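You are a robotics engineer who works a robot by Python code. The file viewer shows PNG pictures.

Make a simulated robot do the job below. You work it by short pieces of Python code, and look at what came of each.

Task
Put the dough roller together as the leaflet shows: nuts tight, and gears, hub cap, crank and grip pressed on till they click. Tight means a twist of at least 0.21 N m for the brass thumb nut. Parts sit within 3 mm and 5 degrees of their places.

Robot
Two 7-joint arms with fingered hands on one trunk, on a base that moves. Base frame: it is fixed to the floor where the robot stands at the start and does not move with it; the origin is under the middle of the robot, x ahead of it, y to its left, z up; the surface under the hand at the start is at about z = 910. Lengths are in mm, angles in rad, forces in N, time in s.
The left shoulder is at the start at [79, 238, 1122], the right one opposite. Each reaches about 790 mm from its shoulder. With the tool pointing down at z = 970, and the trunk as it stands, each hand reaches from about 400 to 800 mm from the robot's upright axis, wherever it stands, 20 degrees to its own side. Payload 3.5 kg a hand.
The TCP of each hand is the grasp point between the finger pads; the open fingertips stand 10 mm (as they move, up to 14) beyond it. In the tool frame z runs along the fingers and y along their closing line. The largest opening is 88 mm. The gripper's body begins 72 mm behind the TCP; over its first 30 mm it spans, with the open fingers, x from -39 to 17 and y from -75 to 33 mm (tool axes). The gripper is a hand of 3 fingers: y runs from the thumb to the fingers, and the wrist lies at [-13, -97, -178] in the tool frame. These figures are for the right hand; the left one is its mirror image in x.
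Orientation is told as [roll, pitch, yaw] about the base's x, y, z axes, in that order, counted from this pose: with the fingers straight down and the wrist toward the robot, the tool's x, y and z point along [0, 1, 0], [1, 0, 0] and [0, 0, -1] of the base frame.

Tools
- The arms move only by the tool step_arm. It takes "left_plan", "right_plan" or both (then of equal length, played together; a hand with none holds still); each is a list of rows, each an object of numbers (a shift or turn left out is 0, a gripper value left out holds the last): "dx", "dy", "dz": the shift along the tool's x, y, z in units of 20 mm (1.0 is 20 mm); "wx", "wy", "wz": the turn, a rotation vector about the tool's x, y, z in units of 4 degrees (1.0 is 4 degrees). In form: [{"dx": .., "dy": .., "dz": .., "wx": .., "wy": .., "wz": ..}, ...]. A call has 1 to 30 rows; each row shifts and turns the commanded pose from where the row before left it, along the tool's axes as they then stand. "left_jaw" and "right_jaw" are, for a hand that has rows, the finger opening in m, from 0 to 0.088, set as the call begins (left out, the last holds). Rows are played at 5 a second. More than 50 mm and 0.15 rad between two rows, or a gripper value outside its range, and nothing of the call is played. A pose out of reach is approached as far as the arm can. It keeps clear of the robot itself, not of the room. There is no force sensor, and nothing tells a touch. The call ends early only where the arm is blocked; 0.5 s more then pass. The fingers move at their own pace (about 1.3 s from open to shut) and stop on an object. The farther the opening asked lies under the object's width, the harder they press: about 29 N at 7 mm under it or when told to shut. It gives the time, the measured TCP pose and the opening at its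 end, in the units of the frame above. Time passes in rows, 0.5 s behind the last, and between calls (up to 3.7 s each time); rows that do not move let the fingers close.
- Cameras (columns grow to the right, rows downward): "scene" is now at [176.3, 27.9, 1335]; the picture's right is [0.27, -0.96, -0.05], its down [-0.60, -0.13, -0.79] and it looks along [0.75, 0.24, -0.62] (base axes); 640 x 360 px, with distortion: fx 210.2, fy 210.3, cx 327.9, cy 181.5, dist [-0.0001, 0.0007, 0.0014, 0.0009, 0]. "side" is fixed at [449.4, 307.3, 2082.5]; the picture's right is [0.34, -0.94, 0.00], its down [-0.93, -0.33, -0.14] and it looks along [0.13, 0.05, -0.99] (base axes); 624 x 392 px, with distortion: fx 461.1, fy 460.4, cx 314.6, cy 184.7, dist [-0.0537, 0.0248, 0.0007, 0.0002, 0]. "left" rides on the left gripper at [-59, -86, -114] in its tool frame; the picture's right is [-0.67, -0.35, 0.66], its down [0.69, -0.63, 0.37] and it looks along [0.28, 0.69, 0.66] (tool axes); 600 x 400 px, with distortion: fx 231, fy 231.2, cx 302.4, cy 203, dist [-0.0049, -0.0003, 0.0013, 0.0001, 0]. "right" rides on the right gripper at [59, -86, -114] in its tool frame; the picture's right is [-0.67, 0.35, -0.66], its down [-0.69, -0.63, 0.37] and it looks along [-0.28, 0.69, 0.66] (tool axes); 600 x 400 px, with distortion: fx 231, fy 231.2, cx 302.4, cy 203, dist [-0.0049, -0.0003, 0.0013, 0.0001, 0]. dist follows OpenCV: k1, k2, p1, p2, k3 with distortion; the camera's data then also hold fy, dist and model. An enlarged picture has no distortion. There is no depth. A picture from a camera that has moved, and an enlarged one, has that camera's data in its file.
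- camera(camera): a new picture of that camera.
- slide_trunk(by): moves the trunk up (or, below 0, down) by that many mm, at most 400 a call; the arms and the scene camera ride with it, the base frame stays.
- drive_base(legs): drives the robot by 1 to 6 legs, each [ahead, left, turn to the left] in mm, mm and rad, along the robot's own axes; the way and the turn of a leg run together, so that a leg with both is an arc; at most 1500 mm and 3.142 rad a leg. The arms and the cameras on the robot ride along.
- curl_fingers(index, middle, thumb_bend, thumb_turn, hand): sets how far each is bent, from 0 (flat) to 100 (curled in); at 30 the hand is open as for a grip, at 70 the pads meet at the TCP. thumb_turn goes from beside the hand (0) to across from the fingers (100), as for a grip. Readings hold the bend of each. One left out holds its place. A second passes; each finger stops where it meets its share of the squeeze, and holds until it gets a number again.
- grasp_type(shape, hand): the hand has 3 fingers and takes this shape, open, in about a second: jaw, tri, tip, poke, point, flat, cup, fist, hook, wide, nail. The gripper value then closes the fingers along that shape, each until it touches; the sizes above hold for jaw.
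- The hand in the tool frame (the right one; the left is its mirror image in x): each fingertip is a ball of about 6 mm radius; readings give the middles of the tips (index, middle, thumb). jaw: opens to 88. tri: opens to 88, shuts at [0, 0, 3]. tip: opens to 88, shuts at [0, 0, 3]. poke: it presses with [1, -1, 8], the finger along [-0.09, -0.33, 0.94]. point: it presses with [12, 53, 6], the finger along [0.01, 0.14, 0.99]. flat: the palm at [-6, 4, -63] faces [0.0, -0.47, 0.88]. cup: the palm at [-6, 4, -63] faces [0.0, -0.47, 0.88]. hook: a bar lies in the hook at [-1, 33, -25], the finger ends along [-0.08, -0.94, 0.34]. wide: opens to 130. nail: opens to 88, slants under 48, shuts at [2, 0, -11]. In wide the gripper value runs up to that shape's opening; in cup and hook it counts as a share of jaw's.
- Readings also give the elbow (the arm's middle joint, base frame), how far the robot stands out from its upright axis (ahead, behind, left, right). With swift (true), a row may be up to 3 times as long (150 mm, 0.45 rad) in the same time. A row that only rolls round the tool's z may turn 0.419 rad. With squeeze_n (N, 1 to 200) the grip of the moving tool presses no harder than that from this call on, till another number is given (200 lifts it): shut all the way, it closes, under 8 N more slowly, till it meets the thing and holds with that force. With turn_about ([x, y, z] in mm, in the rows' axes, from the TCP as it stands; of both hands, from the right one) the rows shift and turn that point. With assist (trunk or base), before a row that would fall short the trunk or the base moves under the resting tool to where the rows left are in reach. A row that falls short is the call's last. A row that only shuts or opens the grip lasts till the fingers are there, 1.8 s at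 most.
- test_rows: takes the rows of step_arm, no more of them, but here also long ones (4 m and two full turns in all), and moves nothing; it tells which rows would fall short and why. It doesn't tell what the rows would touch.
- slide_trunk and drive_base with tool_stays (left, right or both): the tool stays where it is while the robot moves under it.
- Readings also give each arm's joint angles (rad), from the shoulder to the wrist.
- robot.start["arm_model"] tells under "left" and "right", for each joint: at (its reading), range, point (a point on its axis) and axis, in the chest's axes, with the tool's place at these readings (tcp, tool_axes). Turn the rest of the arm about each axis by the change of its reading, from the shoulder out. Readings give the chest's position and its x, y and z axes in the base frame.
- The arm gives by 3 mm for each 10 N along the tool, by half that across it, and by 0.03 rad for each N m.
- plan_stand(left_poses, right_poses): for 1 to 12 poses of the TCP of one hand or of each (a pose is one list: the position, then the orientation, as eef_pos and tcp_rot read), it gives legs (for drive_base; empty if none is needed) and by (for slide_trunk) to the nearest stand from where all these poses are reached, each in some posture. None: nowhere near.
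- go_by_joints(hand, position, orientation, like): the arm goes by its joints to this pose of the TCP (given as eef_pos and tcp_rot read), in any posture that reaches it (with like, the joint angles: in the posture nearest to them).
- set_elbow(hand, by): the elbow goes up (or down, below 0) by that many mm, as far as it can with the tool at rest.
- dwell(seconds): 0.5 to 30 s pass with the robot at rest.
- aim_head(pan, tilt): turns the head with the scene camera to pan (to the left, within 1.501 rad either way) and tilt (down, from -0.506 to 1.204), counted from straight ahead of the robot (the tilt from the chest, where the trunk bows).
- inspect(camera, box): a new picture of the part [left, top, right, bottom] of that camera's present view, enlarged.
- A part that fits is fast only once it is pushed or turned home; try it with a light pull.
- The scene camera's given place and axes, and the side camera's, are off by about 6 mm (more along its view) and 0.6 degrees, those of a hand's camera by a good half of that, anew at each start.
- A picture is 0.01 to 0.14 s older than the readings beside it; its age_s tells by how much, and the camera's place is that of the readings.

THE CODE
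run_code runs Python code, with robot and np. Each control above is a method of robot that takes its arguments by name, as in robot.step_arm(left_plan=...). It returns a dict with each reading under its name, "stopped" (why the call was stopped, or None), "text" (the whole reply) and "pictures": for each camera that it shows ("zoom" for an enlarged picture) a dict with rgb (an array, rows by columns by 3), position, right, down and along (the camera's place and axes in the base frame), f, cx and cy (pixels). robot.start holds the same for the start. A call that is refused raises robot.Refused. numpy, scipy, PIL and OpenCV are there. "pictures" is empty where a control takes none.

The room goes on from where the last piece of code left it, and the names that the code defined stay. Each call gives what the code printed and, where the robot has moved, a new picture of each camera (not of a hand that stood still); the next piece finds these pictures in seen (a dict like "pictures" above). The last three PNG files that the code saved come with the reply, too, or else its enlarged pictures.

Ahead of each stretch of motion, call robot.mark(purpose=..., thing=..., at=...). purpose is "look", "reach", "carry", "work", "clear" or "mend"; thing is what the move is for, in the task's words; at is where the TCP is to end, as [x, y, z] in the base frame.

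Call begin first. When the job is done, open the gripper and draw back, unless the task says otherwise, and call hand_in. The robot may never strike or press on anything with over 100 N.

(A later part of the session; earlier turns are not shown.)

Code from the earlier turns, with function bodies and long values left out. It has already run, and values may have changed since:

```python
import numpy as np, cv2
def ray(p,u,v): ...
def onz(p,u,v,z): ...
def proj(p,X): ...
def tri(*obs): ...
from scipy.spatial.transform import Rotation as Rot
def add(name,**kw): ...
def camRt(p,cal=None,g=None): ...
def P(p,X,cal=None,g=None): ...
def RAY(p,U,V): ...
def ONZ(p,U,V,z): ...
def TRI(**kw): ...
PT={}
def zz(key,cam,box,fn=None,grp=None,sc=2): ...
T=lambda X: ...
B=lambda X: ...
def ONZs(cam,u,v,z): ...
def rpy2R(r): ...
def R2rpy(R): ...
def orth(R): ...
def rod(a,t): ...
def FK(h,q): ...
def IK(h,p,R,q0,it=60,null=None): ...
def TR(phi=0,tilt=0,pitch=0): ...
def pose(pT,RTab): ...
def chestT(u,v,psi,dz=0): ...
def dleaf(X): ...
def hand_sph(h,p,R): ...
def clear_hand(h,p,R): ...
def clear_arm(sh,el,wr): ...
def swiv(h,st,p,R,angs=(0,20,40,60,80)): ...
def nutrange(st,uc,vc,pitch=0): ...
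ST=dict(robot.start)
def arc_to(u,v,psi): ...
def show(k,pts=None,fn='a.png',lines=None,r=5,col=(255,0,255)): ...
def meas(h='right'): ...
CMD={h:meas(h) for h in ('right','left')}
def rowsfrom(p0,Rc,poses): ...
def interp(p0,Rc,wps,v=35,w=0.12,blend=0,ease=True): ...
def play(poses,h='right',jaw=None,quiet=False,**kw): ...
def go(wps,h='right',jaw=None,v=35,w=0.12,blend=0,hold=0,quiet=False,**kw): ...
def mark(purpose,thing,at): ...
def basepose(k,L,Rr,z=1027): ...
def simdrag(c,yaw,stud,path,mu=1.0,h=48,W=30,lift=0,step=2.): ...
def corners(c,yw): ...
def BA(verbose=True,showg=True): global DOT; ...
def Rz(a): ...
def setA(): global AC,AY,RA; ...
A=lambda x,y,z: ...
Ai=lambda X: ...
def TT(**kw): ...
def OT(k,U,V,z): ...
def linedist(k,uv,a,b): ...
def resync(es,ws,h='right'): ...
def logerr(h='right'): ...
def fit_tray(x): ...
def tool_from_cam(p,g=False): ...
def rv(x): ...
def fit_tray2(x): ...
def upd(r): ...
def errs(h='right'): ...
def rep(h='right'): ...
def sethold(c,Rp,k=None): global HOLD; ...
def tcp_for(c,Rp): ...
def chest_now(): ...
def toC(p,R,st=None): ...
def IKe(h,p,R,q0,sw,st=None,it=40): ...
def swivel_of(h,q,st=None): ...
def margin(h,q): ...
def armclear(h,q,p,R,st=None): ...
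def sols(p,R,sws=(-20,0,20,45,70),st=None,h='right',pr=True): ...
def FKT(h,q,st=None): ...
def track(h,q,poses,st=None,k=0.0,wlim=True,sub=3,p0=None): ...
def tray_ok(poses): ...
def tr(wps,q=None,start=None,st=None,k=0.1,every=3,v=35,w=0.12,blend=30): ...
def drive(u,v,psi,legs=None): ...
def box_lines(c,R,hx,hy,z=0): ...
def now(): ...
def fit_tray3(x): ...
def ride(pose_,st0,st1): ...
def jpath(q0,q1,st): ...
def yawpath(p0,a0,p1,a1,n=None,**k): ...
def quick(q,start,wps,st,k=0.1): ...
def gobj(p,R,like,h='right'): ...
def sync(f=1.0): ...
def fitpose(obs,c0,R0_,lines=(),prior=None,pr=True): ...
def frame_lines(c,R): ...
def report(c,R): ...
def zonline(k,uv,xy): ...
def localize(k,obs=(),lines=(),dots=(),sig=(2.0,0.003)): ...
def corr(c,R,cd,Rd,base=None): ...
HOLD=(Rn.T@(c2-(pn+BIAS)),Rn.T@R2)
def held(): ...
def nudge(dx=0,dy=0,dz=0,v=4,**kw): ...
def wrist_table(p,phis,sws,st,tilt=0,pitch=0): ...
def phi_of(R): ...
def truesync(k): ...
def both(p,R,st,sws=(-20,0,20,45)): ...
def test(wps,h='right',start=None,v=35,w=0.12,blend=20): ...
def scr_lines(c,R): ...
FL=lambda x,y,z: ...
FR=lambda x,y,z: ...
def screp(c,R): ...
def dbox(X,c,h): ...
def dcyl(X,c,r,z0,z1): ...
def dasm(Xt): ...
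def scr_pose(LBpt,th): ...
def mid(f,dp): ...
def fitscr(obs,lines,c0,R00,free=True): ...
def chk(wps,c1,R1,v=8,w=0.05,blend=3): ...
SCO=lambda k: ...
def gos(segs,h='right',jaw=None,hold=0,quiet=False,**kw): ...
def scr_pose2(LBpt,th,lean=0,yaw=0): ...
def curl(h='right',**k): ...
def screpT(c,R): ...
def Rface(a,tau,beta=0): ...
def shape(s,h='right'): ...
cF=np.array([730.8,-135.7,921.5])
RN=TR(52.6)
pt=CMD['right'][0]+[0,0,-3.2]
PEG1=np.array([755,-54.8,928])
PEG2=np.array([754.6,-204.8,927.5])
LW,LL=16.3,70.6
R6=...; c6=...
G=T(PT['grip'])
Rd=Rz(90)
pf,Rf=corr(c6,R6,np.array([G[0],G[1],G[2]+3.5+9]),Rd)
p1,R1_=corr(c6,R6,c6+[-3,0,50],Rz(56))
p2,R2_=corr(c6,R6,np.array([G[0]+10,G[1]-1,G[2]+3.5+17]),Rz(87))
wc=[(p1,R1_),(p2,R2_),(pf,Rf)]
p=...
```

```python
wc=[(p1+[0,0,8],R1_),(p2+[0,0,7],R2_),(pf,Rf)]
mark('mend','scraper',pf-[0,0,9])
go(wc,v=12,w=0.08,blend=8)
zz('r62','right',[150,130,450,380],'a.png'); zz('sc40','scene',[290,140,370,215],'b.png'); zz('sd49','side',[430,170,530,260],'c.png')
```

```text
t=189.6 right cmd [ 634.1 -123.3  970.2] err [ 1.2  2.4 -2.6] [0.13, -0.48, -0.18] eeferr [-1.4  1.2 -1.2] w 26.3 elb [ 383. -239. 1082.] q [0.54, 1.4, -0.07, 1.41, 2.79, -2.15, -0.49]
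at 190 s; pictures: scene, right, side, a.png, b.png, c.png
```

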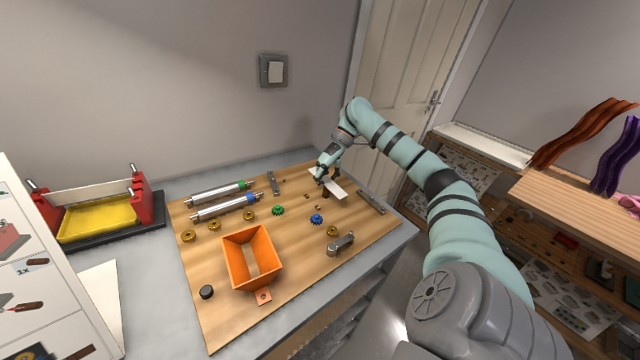

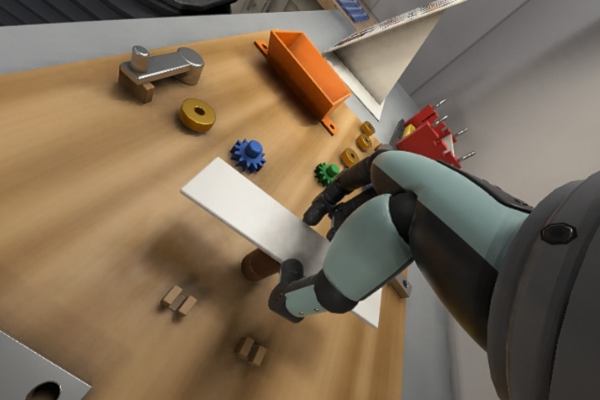

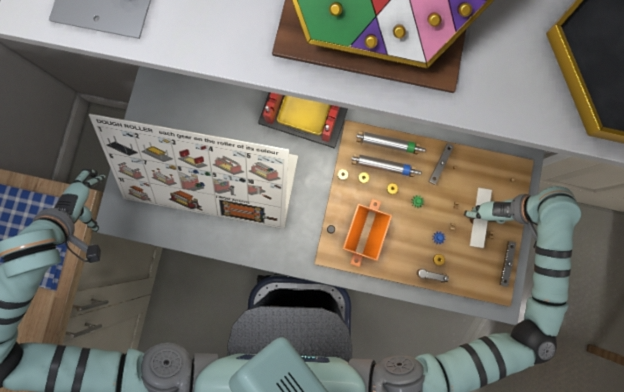

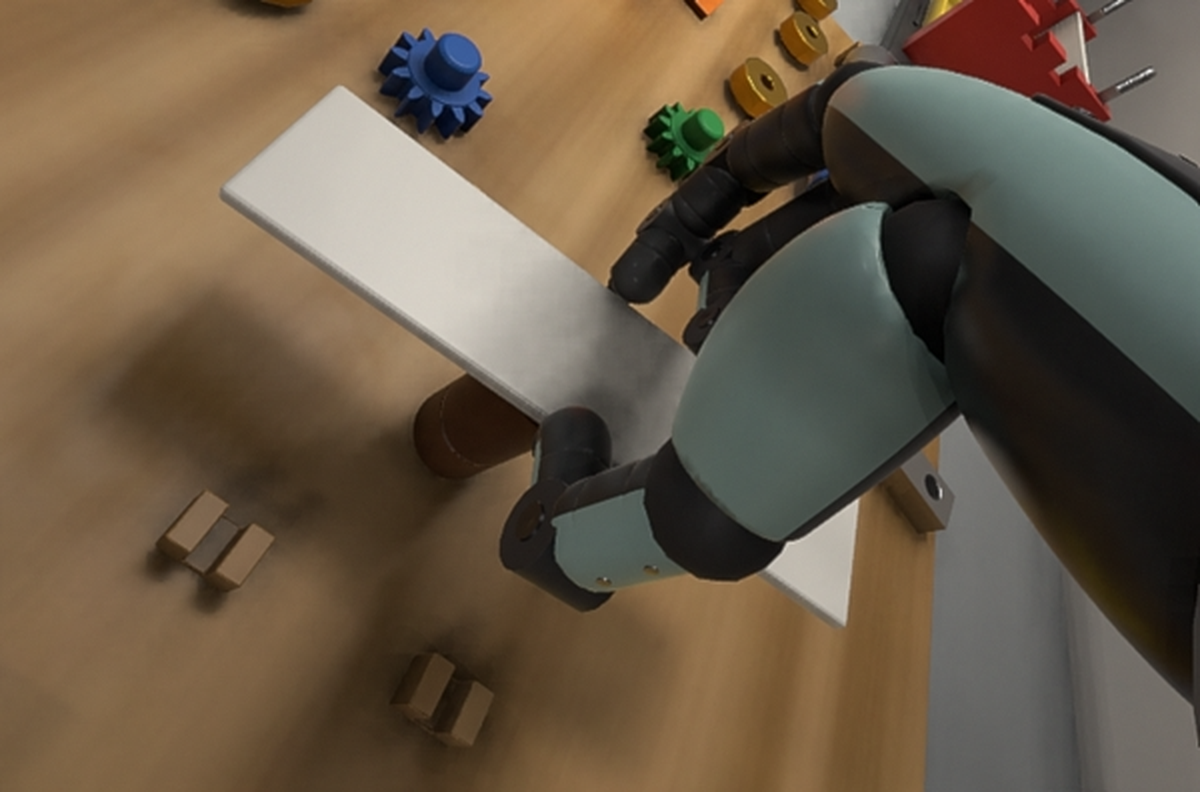

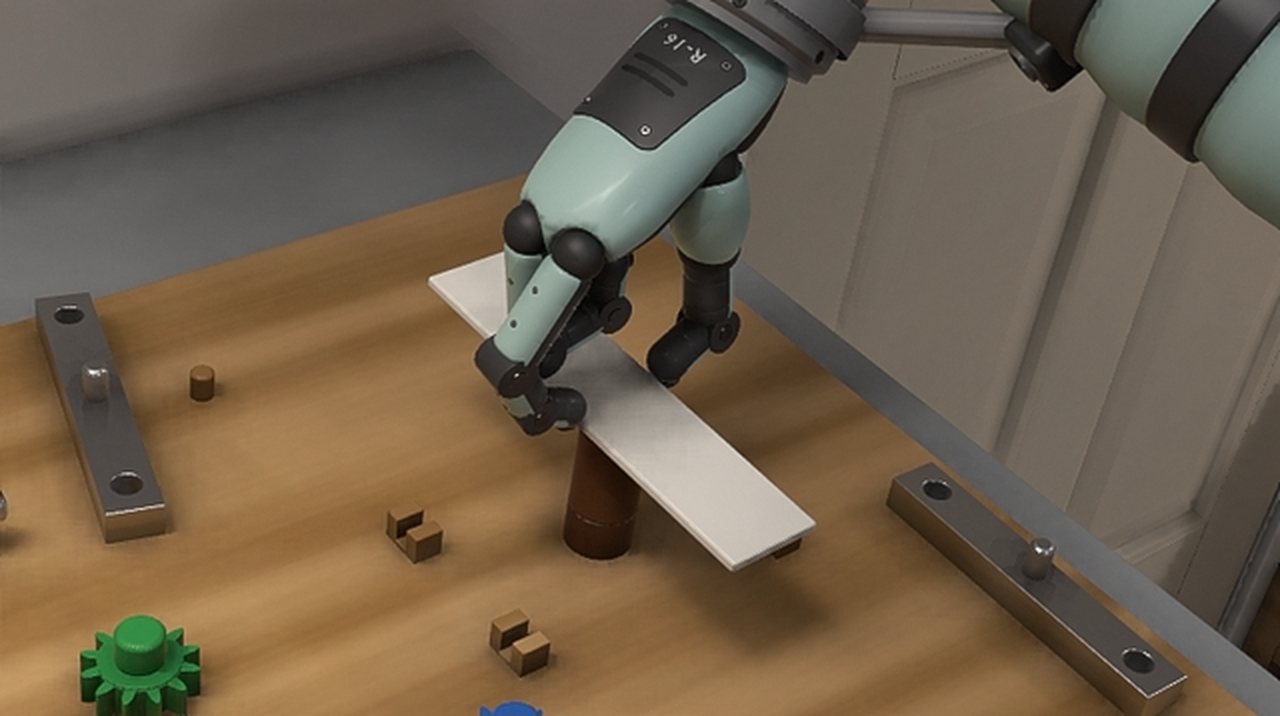

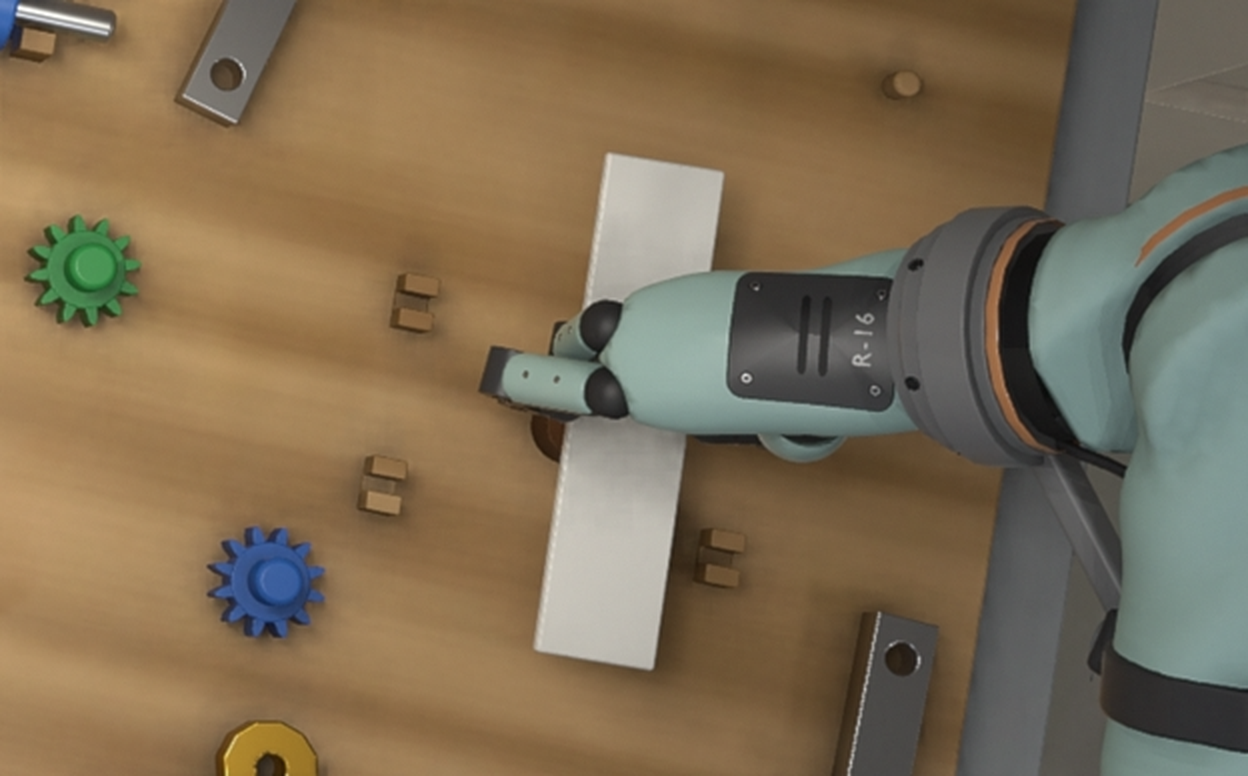

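```python
localize('r62',obs=[('r62',(932,487),T(PT['bAf'])),('r62',(460,52),T(PT['gb'])),('r62',(708,124),T(PT['gg'])),('r62',(767,80),T(PT['n3']))])
localize('sc40',obs=[('sc40',(126,482),T(PT['bAn'])),('sc40',(69,314),T(PT['bAf'])),('sc40',(202,374),PEG1),('sc40',(937,489),T(PT['bBf'])),('sc40',(1137,660),T(PT['bBn']))])
c7,R7=fitpose([('r62',(341,85),(LW,LL,0)),('r62',(220,188),(-LW,LL,0)),('r62',(846,626),(-LW,-LL,0)),('sd49',(537,649),(LW,LL,0)),('sd49',(654,670),(-LW,LL,0)),('sd49',(608,153),(LW,-LL,0)),('sd49',(724,172),(-LW,-LL,0)),('sc40',(733,565),(LW,LL,0)),('sc40',(816,522),(-LW,LL,0)),('sc40',(429,278),(LW,-LL,0))],G+[0,0,10],Rz(90))
print(np.degrees(Rot.from_matrix(Rz(90).T@R7).as_rotvec()),[(c7+R7@[0,s*LL,-3.5]).round(1) for s in (1,-1)],G)
print(TT(sd35=(620,428),r46=(556,554)),TT(sd35=(620,428),r48=(545,453)),TT(sd35=(620,428),sc28=(561,506)))
```

```text
loc [-0.3  0.2  1.5] [0.02, -0.0, -0.04] res [-0.  0. -1.  0.  2. -3. -1.  2.]
loc [-0.6  0.3  0.1] [0.01, -0.01, 0.02] res [ 0.  1. -0.  0.  0. -1. -1.  0.  0.  0.]
fit [ 635.2 -124.3  976.4] [-0.18, -4.09, 2.68] sd [0.08, 0.09, 0.13, 0.45, 0.11, 0.07] res [-3.  0.  0. -1. -1.  1. -1.  1. -2. -1.  0. -0. -0. -1. -0. -1. -1. -1. -1. -1.]
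[-4.1  0.2  2.7] [array([ 565.1, -127.6,  967.9]), array([ 705.7, -121. ,  978. ])] [ 633.3 -126.   964.6]
(array([ 633.5, -126. ,  964.1]), 0.04) (array([ 633.5, -126. ,  964. ]), 0.09) (array([ 633.5, -125.7,  964.9]), 0.05)
at 190 s; pictures: none, as the robot has not moved
```

```python
pf,Rf=corr(c7,R7,np.array([633.6,-126,964.4+3.5-0.8]),Rz(92)@rv([-0.5,0,0]))
gos([([(pf+[0,0,4],Rf)],3,0.04,0),([(pf,Rf)],2,0.04,0)])
zz('r63','right',[150,130,450,380],'a.png'); zz('sc41','scene',[300,155,360,205],'b.png'); zz('sd50','side',[430,170,530,260],'c.png')
```

```text
t=191.1 right cmd [ 632.1 -125.   960.9] err [-0.   2.6  0.4] [0.06, -0.15, 0.07] eeferr [-0.6  2.9 -0. ] w 26.8 elb [ 389. -237. 1083.] q [0.58, 1.4, -0.14, 1.36, 2.83, -2.19, -0.46]
at 191 s; pictures: scene, right, side, a.png, b.png, c.png
```

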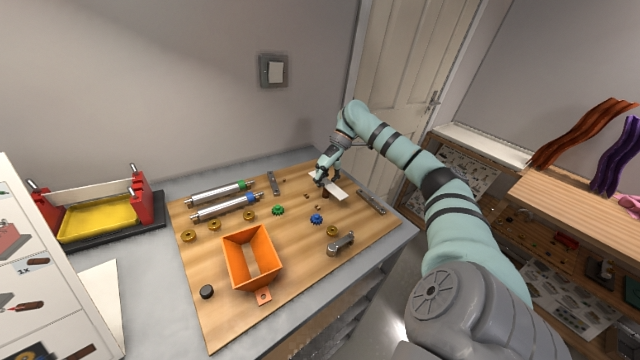

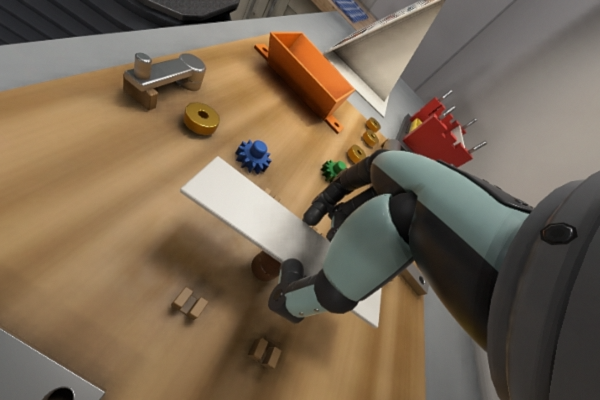

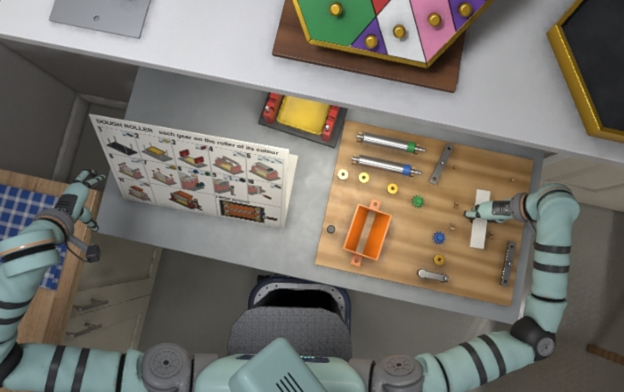

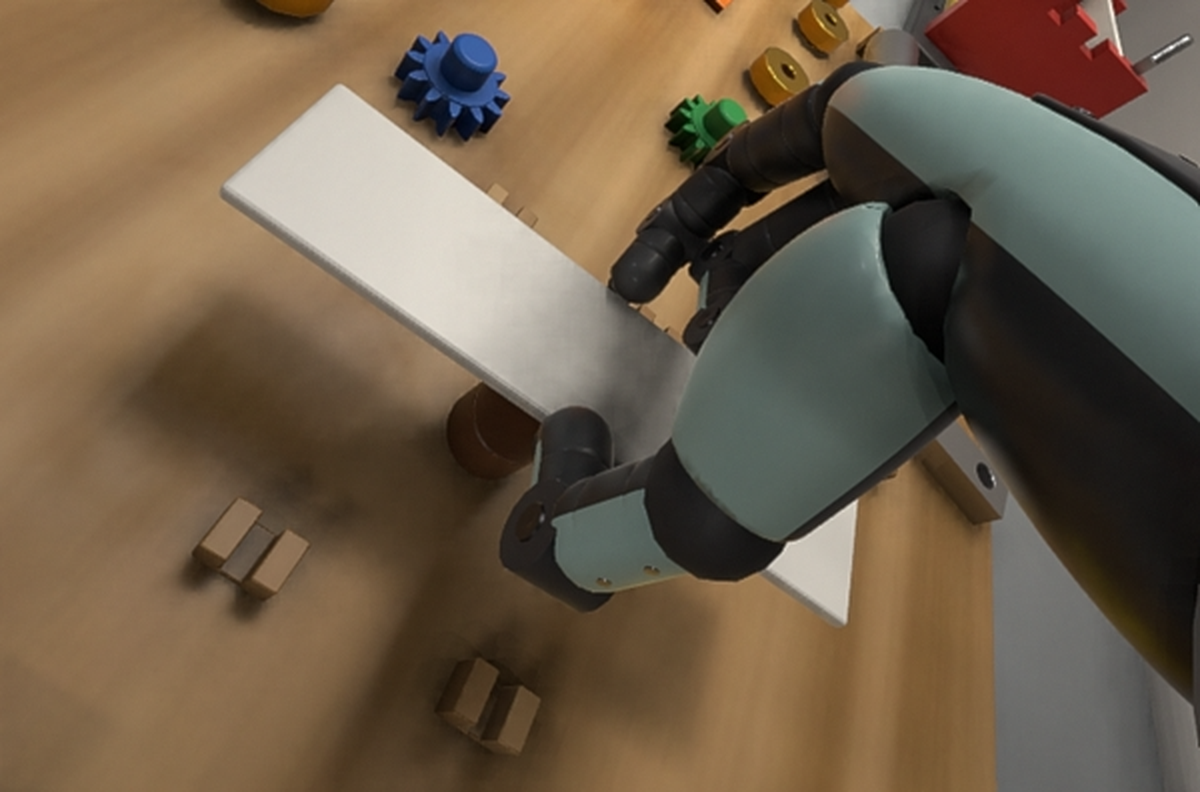

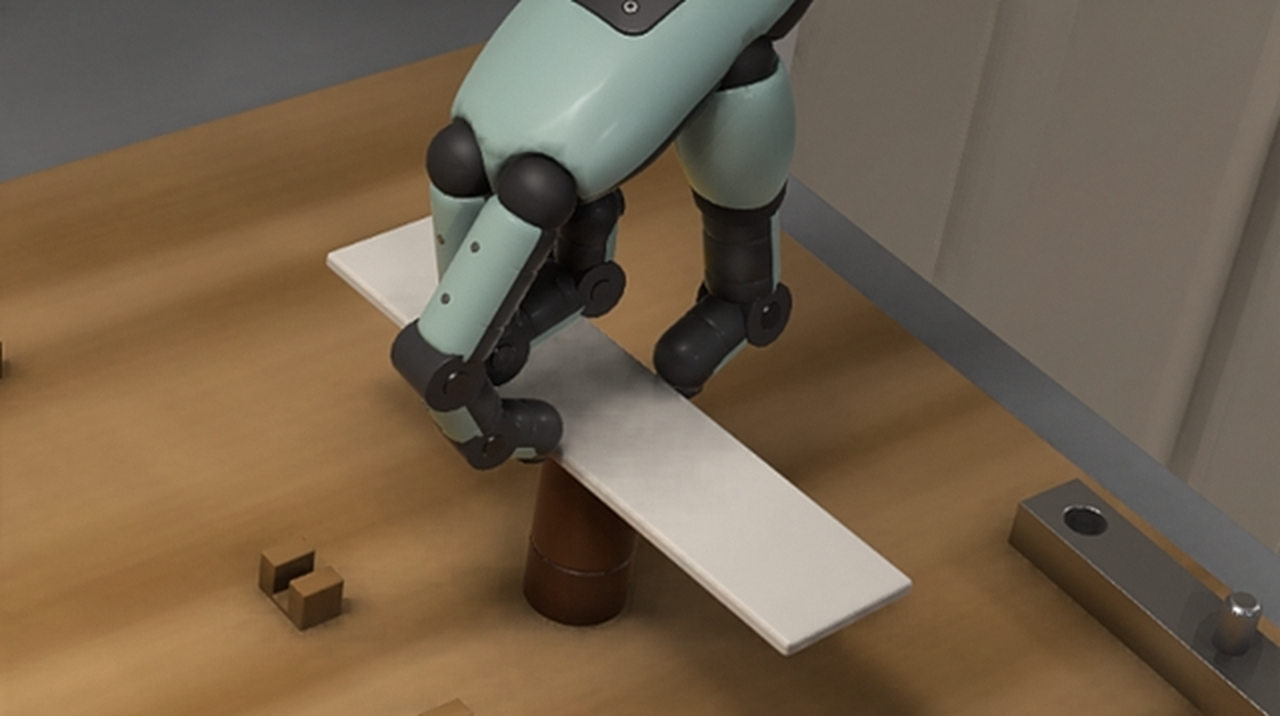

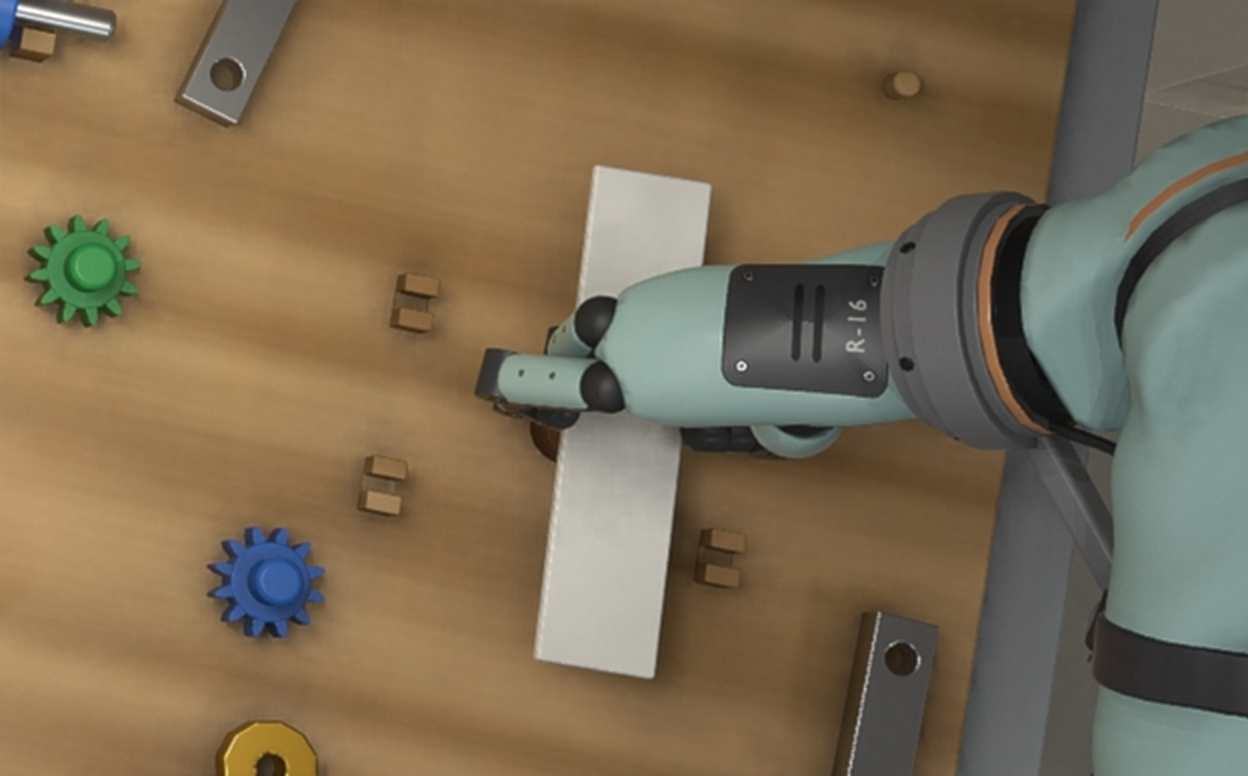

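```python
localize('r63',obs=[('r63',(985,475),T(PT['bAf'])),('r63',(474,53),T(PT['gb'])),('r63',(789,70),T(PT['n3']))])
localize('sc41',obs=[('sc41',(1085,520),T(PT['bBf']))])
c7,R7=fitpose([('r63',(340,83),(LW,LL,0)),('r63',(220,187),(-LW,LL,0)),('r63',(846,623),(-LW,-LL,0)),('sd50',(536,658),(LW,LL,0)),('sd50',(654,679),(-LW,LL,0)),('sd50',(596,165),(LW,-LL,0)),('sd50',(711,184),(-LW,-LL,0)),('sc41',(788,647),(LW,LL,0)),('sc41',(912,582),(-LW,LL,0)),('sc41',(326,256),(LW,-LL,0))],G+[0,0,3],Rz(90))
if abs(c7[0]-633.5)<3 and abs(c7[1]+126)<3 and c7[2]<969.5:
    go([CMD['right']],jaw=46,hold=1)
    zz('r64','right',[150,130,450,380],'a.png'); zz('sc42','scene',[300,155,360,205],'b.png'); zz('sd51','side',[430,170,530,260],'c.png')
```

```text
loc [0.7 0.6 0.4] [-0.1, 0.05, -0.09] res [ 0.  0.  1. -1. -1.  1.]
loc [0.2 0.1 0. ] [0.0, -0.01, 0.01] res [-0. -0.]
fit [ 633.3 -125.4  968.8] [-0.65, 0.17, 2.56] sd [0.08, 0.08, 0.11, 0.37, 0.09, 0.06] res [-3.  1. -0. -1. -1. -0. -1. -1. -2. -2. -0. -0. -1. -0. -0. -1. -0. -1.  1. -2.]
t=192.4 right cmd [ 632.1 -125.   960.9] err [ 1.1  3.  -0.6] [0.05, -0.19, -0.04] eeferr [-0.9  2.9 -1.7] w 48.4 elb [ 391. -240. 1085.] q [0.58, 1.4, -0.14, 1.36, 2.83, -2.19, -0.46]
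at 192 s; pictures: scene, right, side, a.png, b.png, c.png
```

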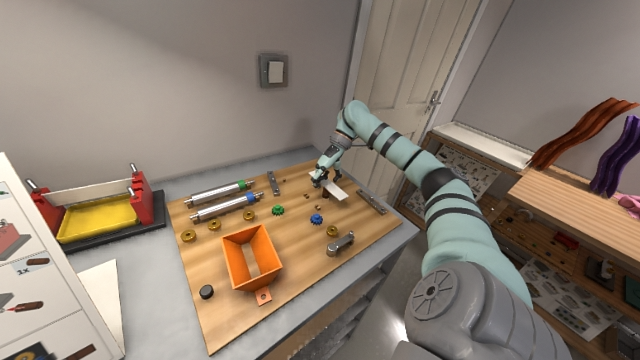

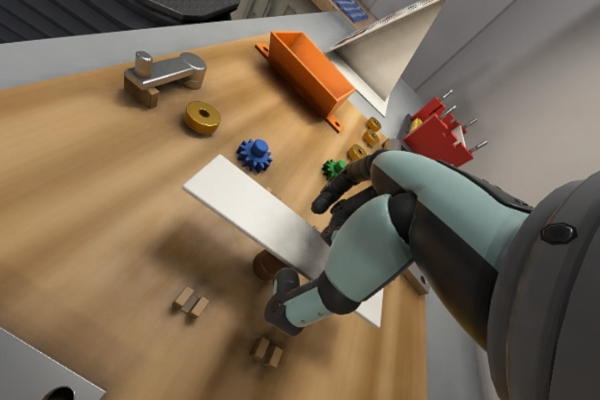

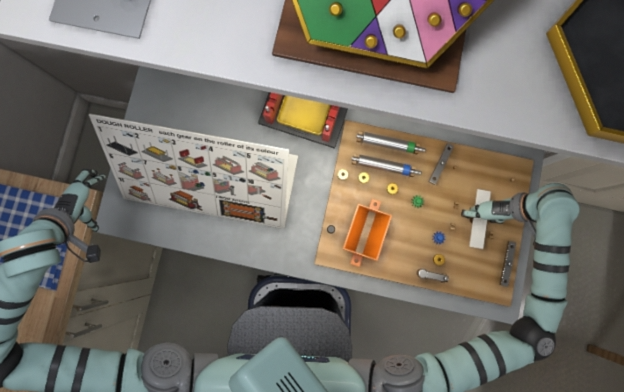

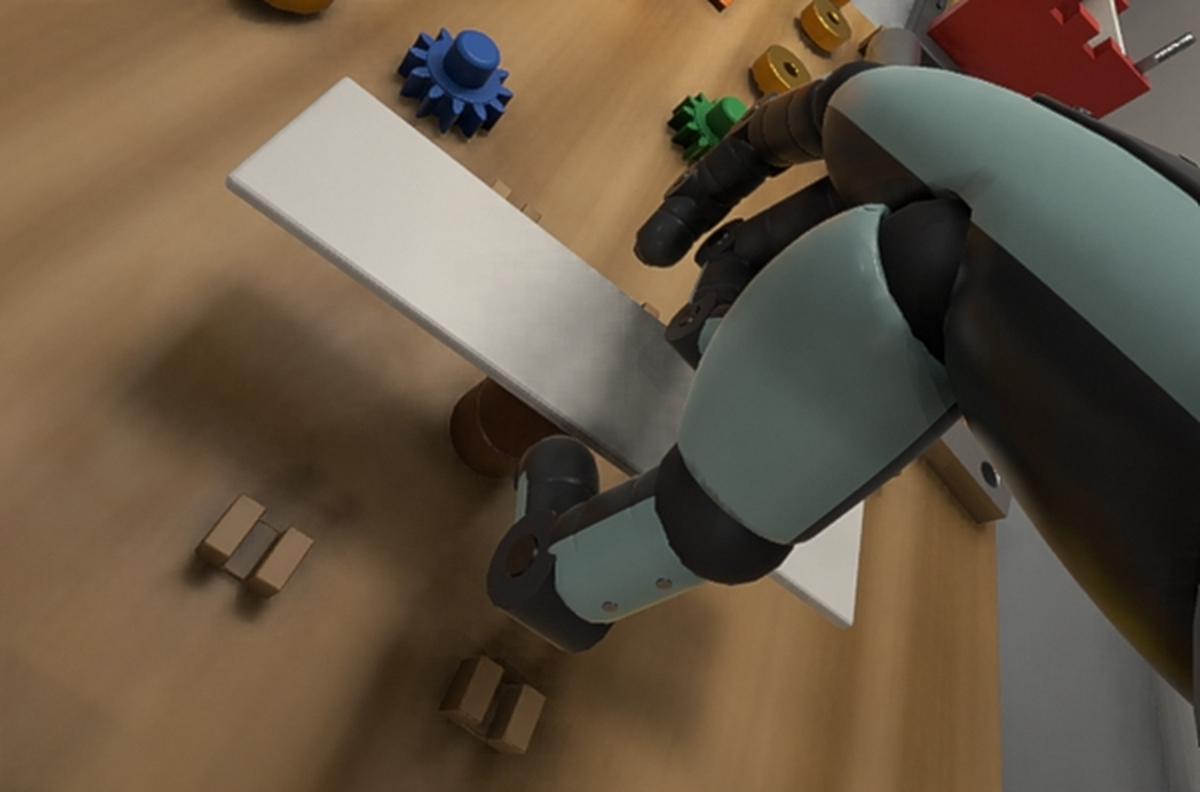

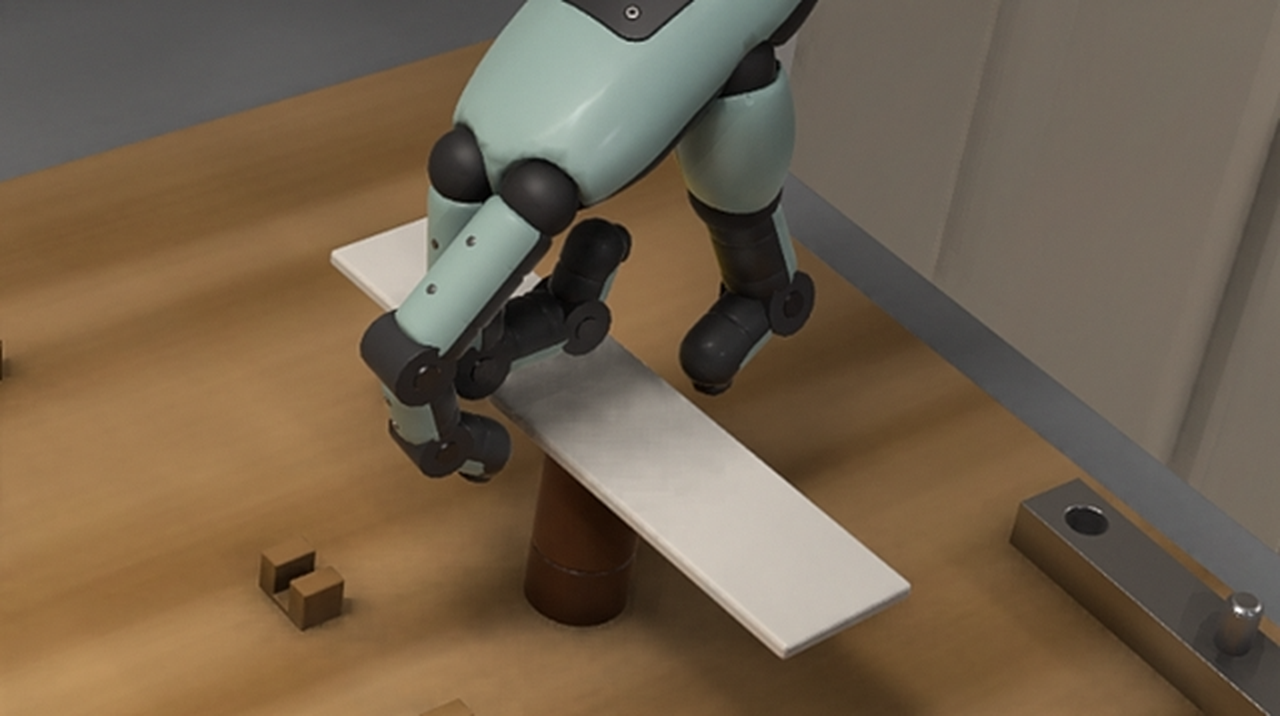

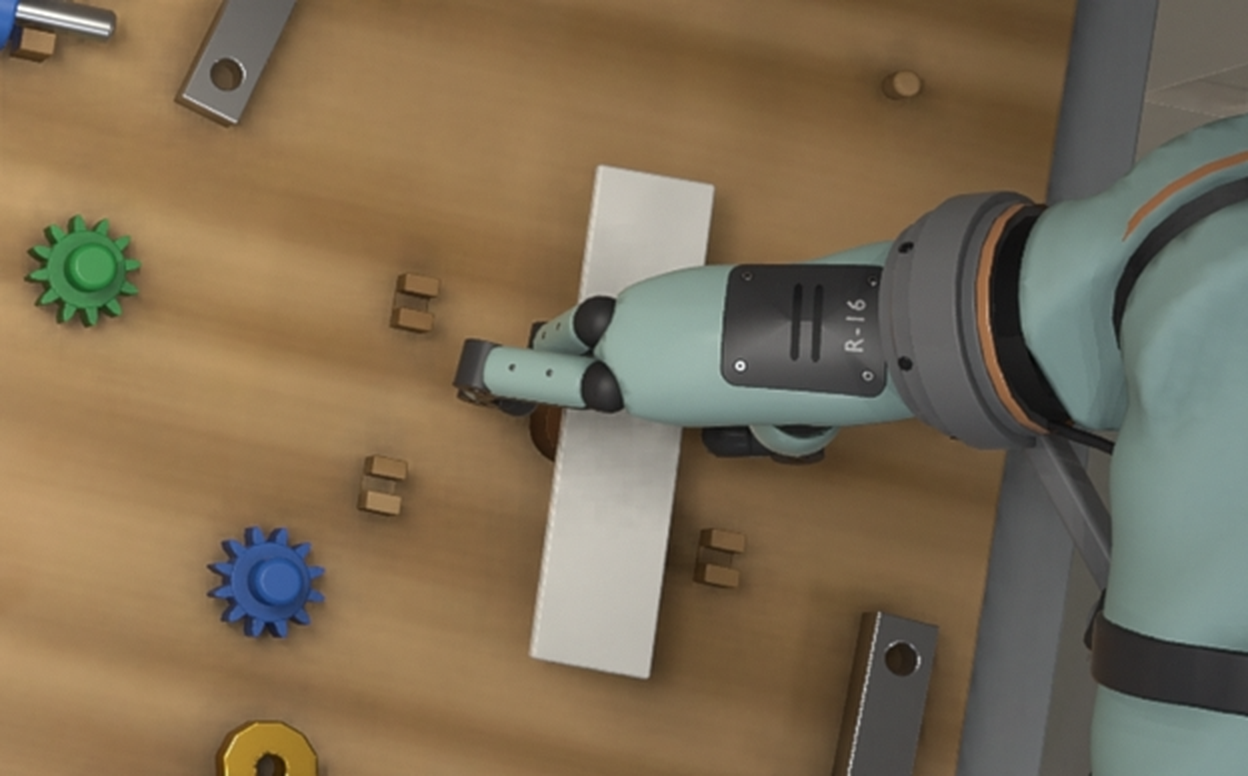

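```python
cs=[OT('sd51',*uv,968.0) for uv in [(599,165),(714,185),(531,657),(650,679)]]; cP=np.mean(cs,0); dd=(cs[0]+cs[1]-cs[2]-cs[3]); aP=np.degrees(np.arctan2(dd[1],dd[0])); print(cP,aP)
d=np.array([np.cos(np.radians(aP)),np.sin(np.radians(aP)),0]); up=np.array([d[1],-d[0],0])
RF=Rface(aP,34,14); pF=cP-31*d+4.3*up+[0,0,-1.75+1.2]
inw=-up*np.cos(np.radians(14))+np.array([0,0,-np.sin(np.radians(14))])
pre=pF-38*inw
p0,R0c=CMD['right']
print(pF,pre,np.degrees(Rot.from_matrix(RF@R0c.T).as_rotvec()))
wa=[(p0+[0,0,50],R0c)]
q=tr(wa,every=0)
for Rm in [None,TR(30,20),TR(0,36)]:
    print('---')
    wb=([(np.array([625,-160,1025.]),Rm)] if Rm is not None else [])+[(pre+[0,-6,40],RF),(pre,RF),(pF,RF)]
    tr(wb,q=q,start=wa[-1],every=4,blend=10)
```

```text
[ 633.2 -125.8  968. ] 1.8684876173490057
[ 602.4 -131.1  967.5] [ 603.6 -167.9  976.6] [ -26.4 -101.6  128. ]
   1 [ 632. -125. 1011.] [0.63, 1.47, -0.12, 1.4, 2.85, -2.18, -0.38] e 0.08 sw -17 elb [ 386. -244. 1104.] clr 104
   maxerr 0.076 maxstep 0.26 minclr 56
---
   0 [ 632. -126. 1011.] [0.61, 1.33, 0.07, 1.35, 2.85, -2.44, -0.23] e 0.11 sw -30 elb [ 396. -235. 1071.] clr 71
   4 [ 627. -134. 1012.] [0.56, 1.52, -0.05, 1.5, 2.85, -2.23, -0.82] e 0.0 sw -14 elb [ 373. -252. 1117.] clr 117
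   8 [ 622. -142. 1013.] [0.29, 1.52, 0.24, 1.66, 2.71, -2.17, -1.24] e 0.0 sw -16 elb [ 344. -263. 1110.] clr 122
   12 [ 618. -150. 1014.] [0.09, 1.4, 0.52, 1.8, 2.57, -2.19, -1.64] e 0.0 sw -24 elb [ 316. -270. 1076.] clr 103
   16 [ 613. -158. 1015.] [0.01, 1.23, 0.71, 1.89, 2.46, -2.23, -2.1] e 0.0 sw -35 elb [ 293. -265. 1031.] clr 79
   20 [ 608. -166. 1016.] [0.03, 1.06, 0.83, 1.9, 2.41, -2.29, -2.6] e 0.0 sw -46 elb [ 283. -250.  986.] clr 58
   24 [ 604. -173. 1016.] [0.17, 0.89, 0.93, 1.82, 2.52, -2.55, -2.99] e 0.0 sw -62 elb [ 306. -219.  943.] clr 3
   27 [ 602. -131.  967.] [0.19, 0.68, 0.89, 1.97, 2.38, -2.57, -3.0] e 0.0 sw -67 elb [ 303. -176.  895.] clr -45
   maxerr 0.113 maxstep 0.3 minclr -45
---
   0 [ 632. -127. 1012.] [0.61, 1.32, 0.09, 1.34, 2.85, -2.43, -0.14] e 0.09 sw -31 elb [ 396. -234. 1069.] clr 69
   4 [ 629. -142. 1018.] [0.35, 1.52, 0.13, 1.41, 2.77, -1.93, -0.14] e 0.0 sw -15 elb [ 351. -261. 1108.] clr 108
   8 [ 625. -158. 1024.] [0.0, 1.5, 0.48, 1.54, 2.54, -1.67, 0.18] e 0.0 sw -16 elb [ 309. -274. 1103.] clr 123
   12 [ 621. -162. 1024.] [-0.1, 1.48, 0.55, 1.54, 2.51, -1.63, 0.59] e 0.0 sw -15 elb [ 295. -277. 1100.] clr 127
   16 [ 617. -165. 1022.] [-0.2, 1.45, 0.62, 1.56, 2.51, -1.6, 1.01] e 0.0 sw -15 elb [ 280. -280. 1095.] clr 119
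   20 [ 613. -168. 1020.] [-0.3, 1.41, 0.7, 1.6, 2.49, -1.58, 1.46] e 0.0 sw -15 elb [ 261. -282. 1089.] clr 119
   24 [ 609. -170. 1019.] [-0.41, 1.37, 0.78, 1.68, 2.47, -1.54, 1.92] e 0.0 sw -14 elb [ 239. -283. 1086.] clr 121
   28 [ 605. -173. 1017.] [-0.53, 1.35, 0.85, 1.76, 2.46, -1.49, 2.39] e 0.0 sw -12 elb [ 220. -284. 1091.] clr 128
   32 [ 602. -131.  967.] [-0.5, 1.28, 0.71, 1.93, 2.26, -1.3, 2.56] e 0.0 sw -10 elb [ 212. -281. 1070.] clr 92
   maxerr 0.092 maxstep 0.26 minclr 69
---
   0 [ 632. -126. 1011.] [0.61, 1.32, 0.09, 1.33, 2.85, -2.43, -0.14] e 0.1 sw -31 elb [ 397. -234. 1067.] clr 67
   4 [ 630. -136. 1016.] [0.42, 1.36, 0.24, 1.38, 2.77, -2.12, 0.02] e 0.0 sw -29 elb [ 366. -250. 1067.] clr 67
   8 [ 628. -147. 1020.] [0.13, 1.33, 0.49, 1.51, 2.56, -1.8, 0.26] e 0.0 sw -28 elb [ 321. -265. 1056.] clr 79
   12 [ 626. -157. 1024.] [-0.09, 1.27, 0.7, 1.69, 2.3, -1.56, 0.65] e 0.0 sw -29 elb [ 278. -272. 1044.] clr 93
   16 [ 621. -162. 1024.] [-0.22, 1.28, 0.76, 1.75, 2.23, -1.49, 1.1] e 0.0 sw -25 elb [ 256. -277. 1053.] clr 98
   20 [ 616. -166. 1021.] [-0.32, 1.31, 0.79, 1.75, 2.27, -1.48, 1.54] e 0.0 sw -20 elb [ 243. -280. 1066.] clr 113
   24 [ 611. -169. 1019.] [-0.42, 1.32, 0.82, 1.76, 2.34, -1.49, 1.98] e 0.0 sw -16 elb [ 230. -282. 1077.] clr 117
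   28 [ 605. -173. 1017.] [-0.52, 1.33, 0.86, 1.78, 2.42, -1.49, 2.41] e 0.0 sw -13 elb [ 219. -284. 1088.] clr 128
   32 [ 602. -131.  967.] [-0.5, 1.28, 0.71, 1.93, 2.26, -1.31, 2.56] e 0.0 sw -10 elb [ 212. -281. 1068.] clr 91
   maxerr 0.099 maxstep 0.26 minclr 65
at 192 s; pictures: none, as the robot has not moved
```

```python
wa=[(p0+[0,0,26],Rz(-8)@R0c),(p0+[-1,-4,54],TR(70,6))]
e=np.array([0.5,2.3,0])
wb=[(np.array([625,-160,1025.]),TR(30,20)),(pre+[0,-6,40]-e,RF),(pre-e,RF)]
test(wa+wb,blend=8)
mark('mend','scraper',pF)
go(wa,v=20,blend=8); shape('jaw'); test(wb,blend=10)
```

```text
28 rows: every row is in reach | hand clr 206
    k 0.0 e0.00 st0.12 c87 [-1.0, 1.5, 0.9, 1.8, 2.6, -1.1, 2.2]
    k 0.1 e0.00 st0.12 c88 [-0.5, 1.3, 0.8, 1.8, 2.4, -1.4, 2.5]
    k 0.3 e0.00 st0.12 c91 [-0.5, 1.3, 0.8, 1.8, 2.3, -1.5, 2.5]
t=194.4 right cmd [ 631.1 -129.  1014.9] err [-0.5  1.1 -1.2] [0.09, -0.2, 0.16] eeferr [-1.3  0.1 -1.8] w 48.4 elb [ 349. -259. 1110.] q [0.34, 1.52, 0.14, 1.52, 2.69, -1.9, -0.28] 
195.3 jaw [31.0, 36.0, 34.0, 97.0] [[5.2, 48.8, 2.9], [-8.8, 43.0, 4.0], [1.0, -49.1, 1.2]] 79.9 None
29 rows: every row is in reach | hand clr 241
    k 0.0 e0.00 st0.11 c119 [-0.9, 1.5, 0.9, 1.8, 2.6, -1.1, 2.2]
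    k 0.1 e0.00 st0.12 c102 [-0.5, 1.3, 0.8, 1.8, 2.4, -1.4, 2.5]
    k 0.3 e0.00 st0.11 c93 [-0.5, 1.3, 0.7, 1.8, 2.3, -1.5, 2.5]
at 196 s; pictures: scene, right, side
```

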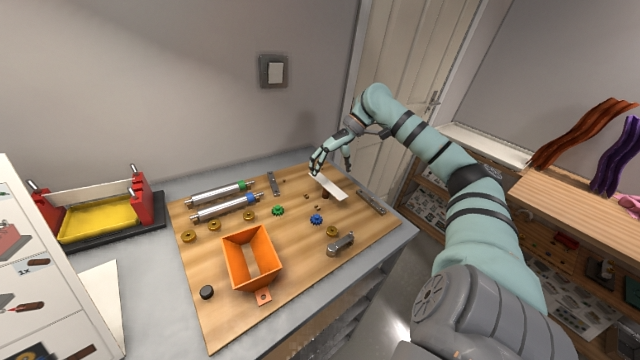

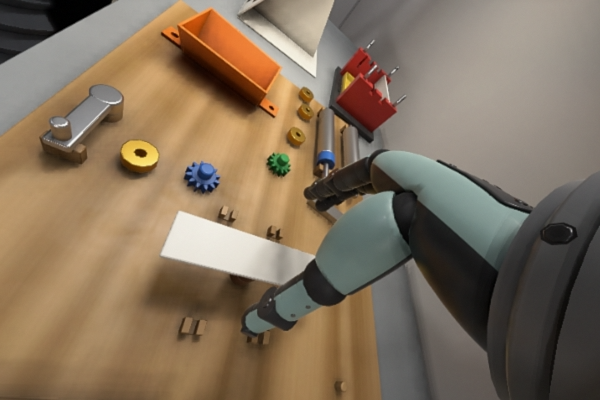

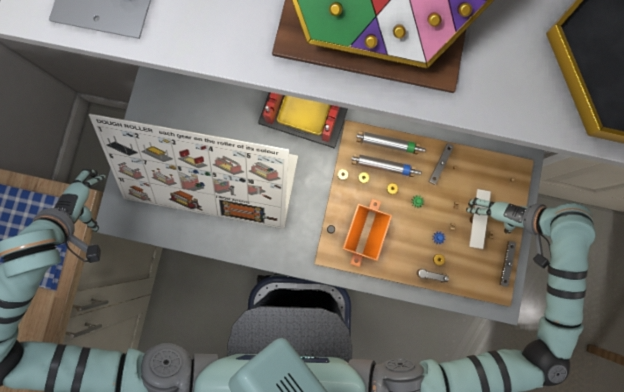

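```python
go(wb,blend=10,jaw=26,squeeze_n=8)
print(ST['right_fingertips'])
zz('r65','right',[150,130,450,380],'a.png'); zz('sc43','scene',[300,150,380,225],'b.png'); zz('sd52','side',[430,170,530,260],'c.png')
```

```text
t=203.8 right cmd [ 603.1 -170.2  976.6] err [-0.8  1.3 -1. ] [-0.19, 0.02, 0.0] eeferr [-1.1  1.5 -0.2] w 25.7 elb [ 206. -285. 1121.] q [-0.75, 1.4, 0.82, 1.8, 2.47, -1.2, 2.31] 
[[4.9, 18.9, 3.0], [-8.8, 18.7, 4.4], [-0.3, -21.1, 2.4]]
at 204 s; pictures: scene, right, side, a.png, b.png, c.png
```

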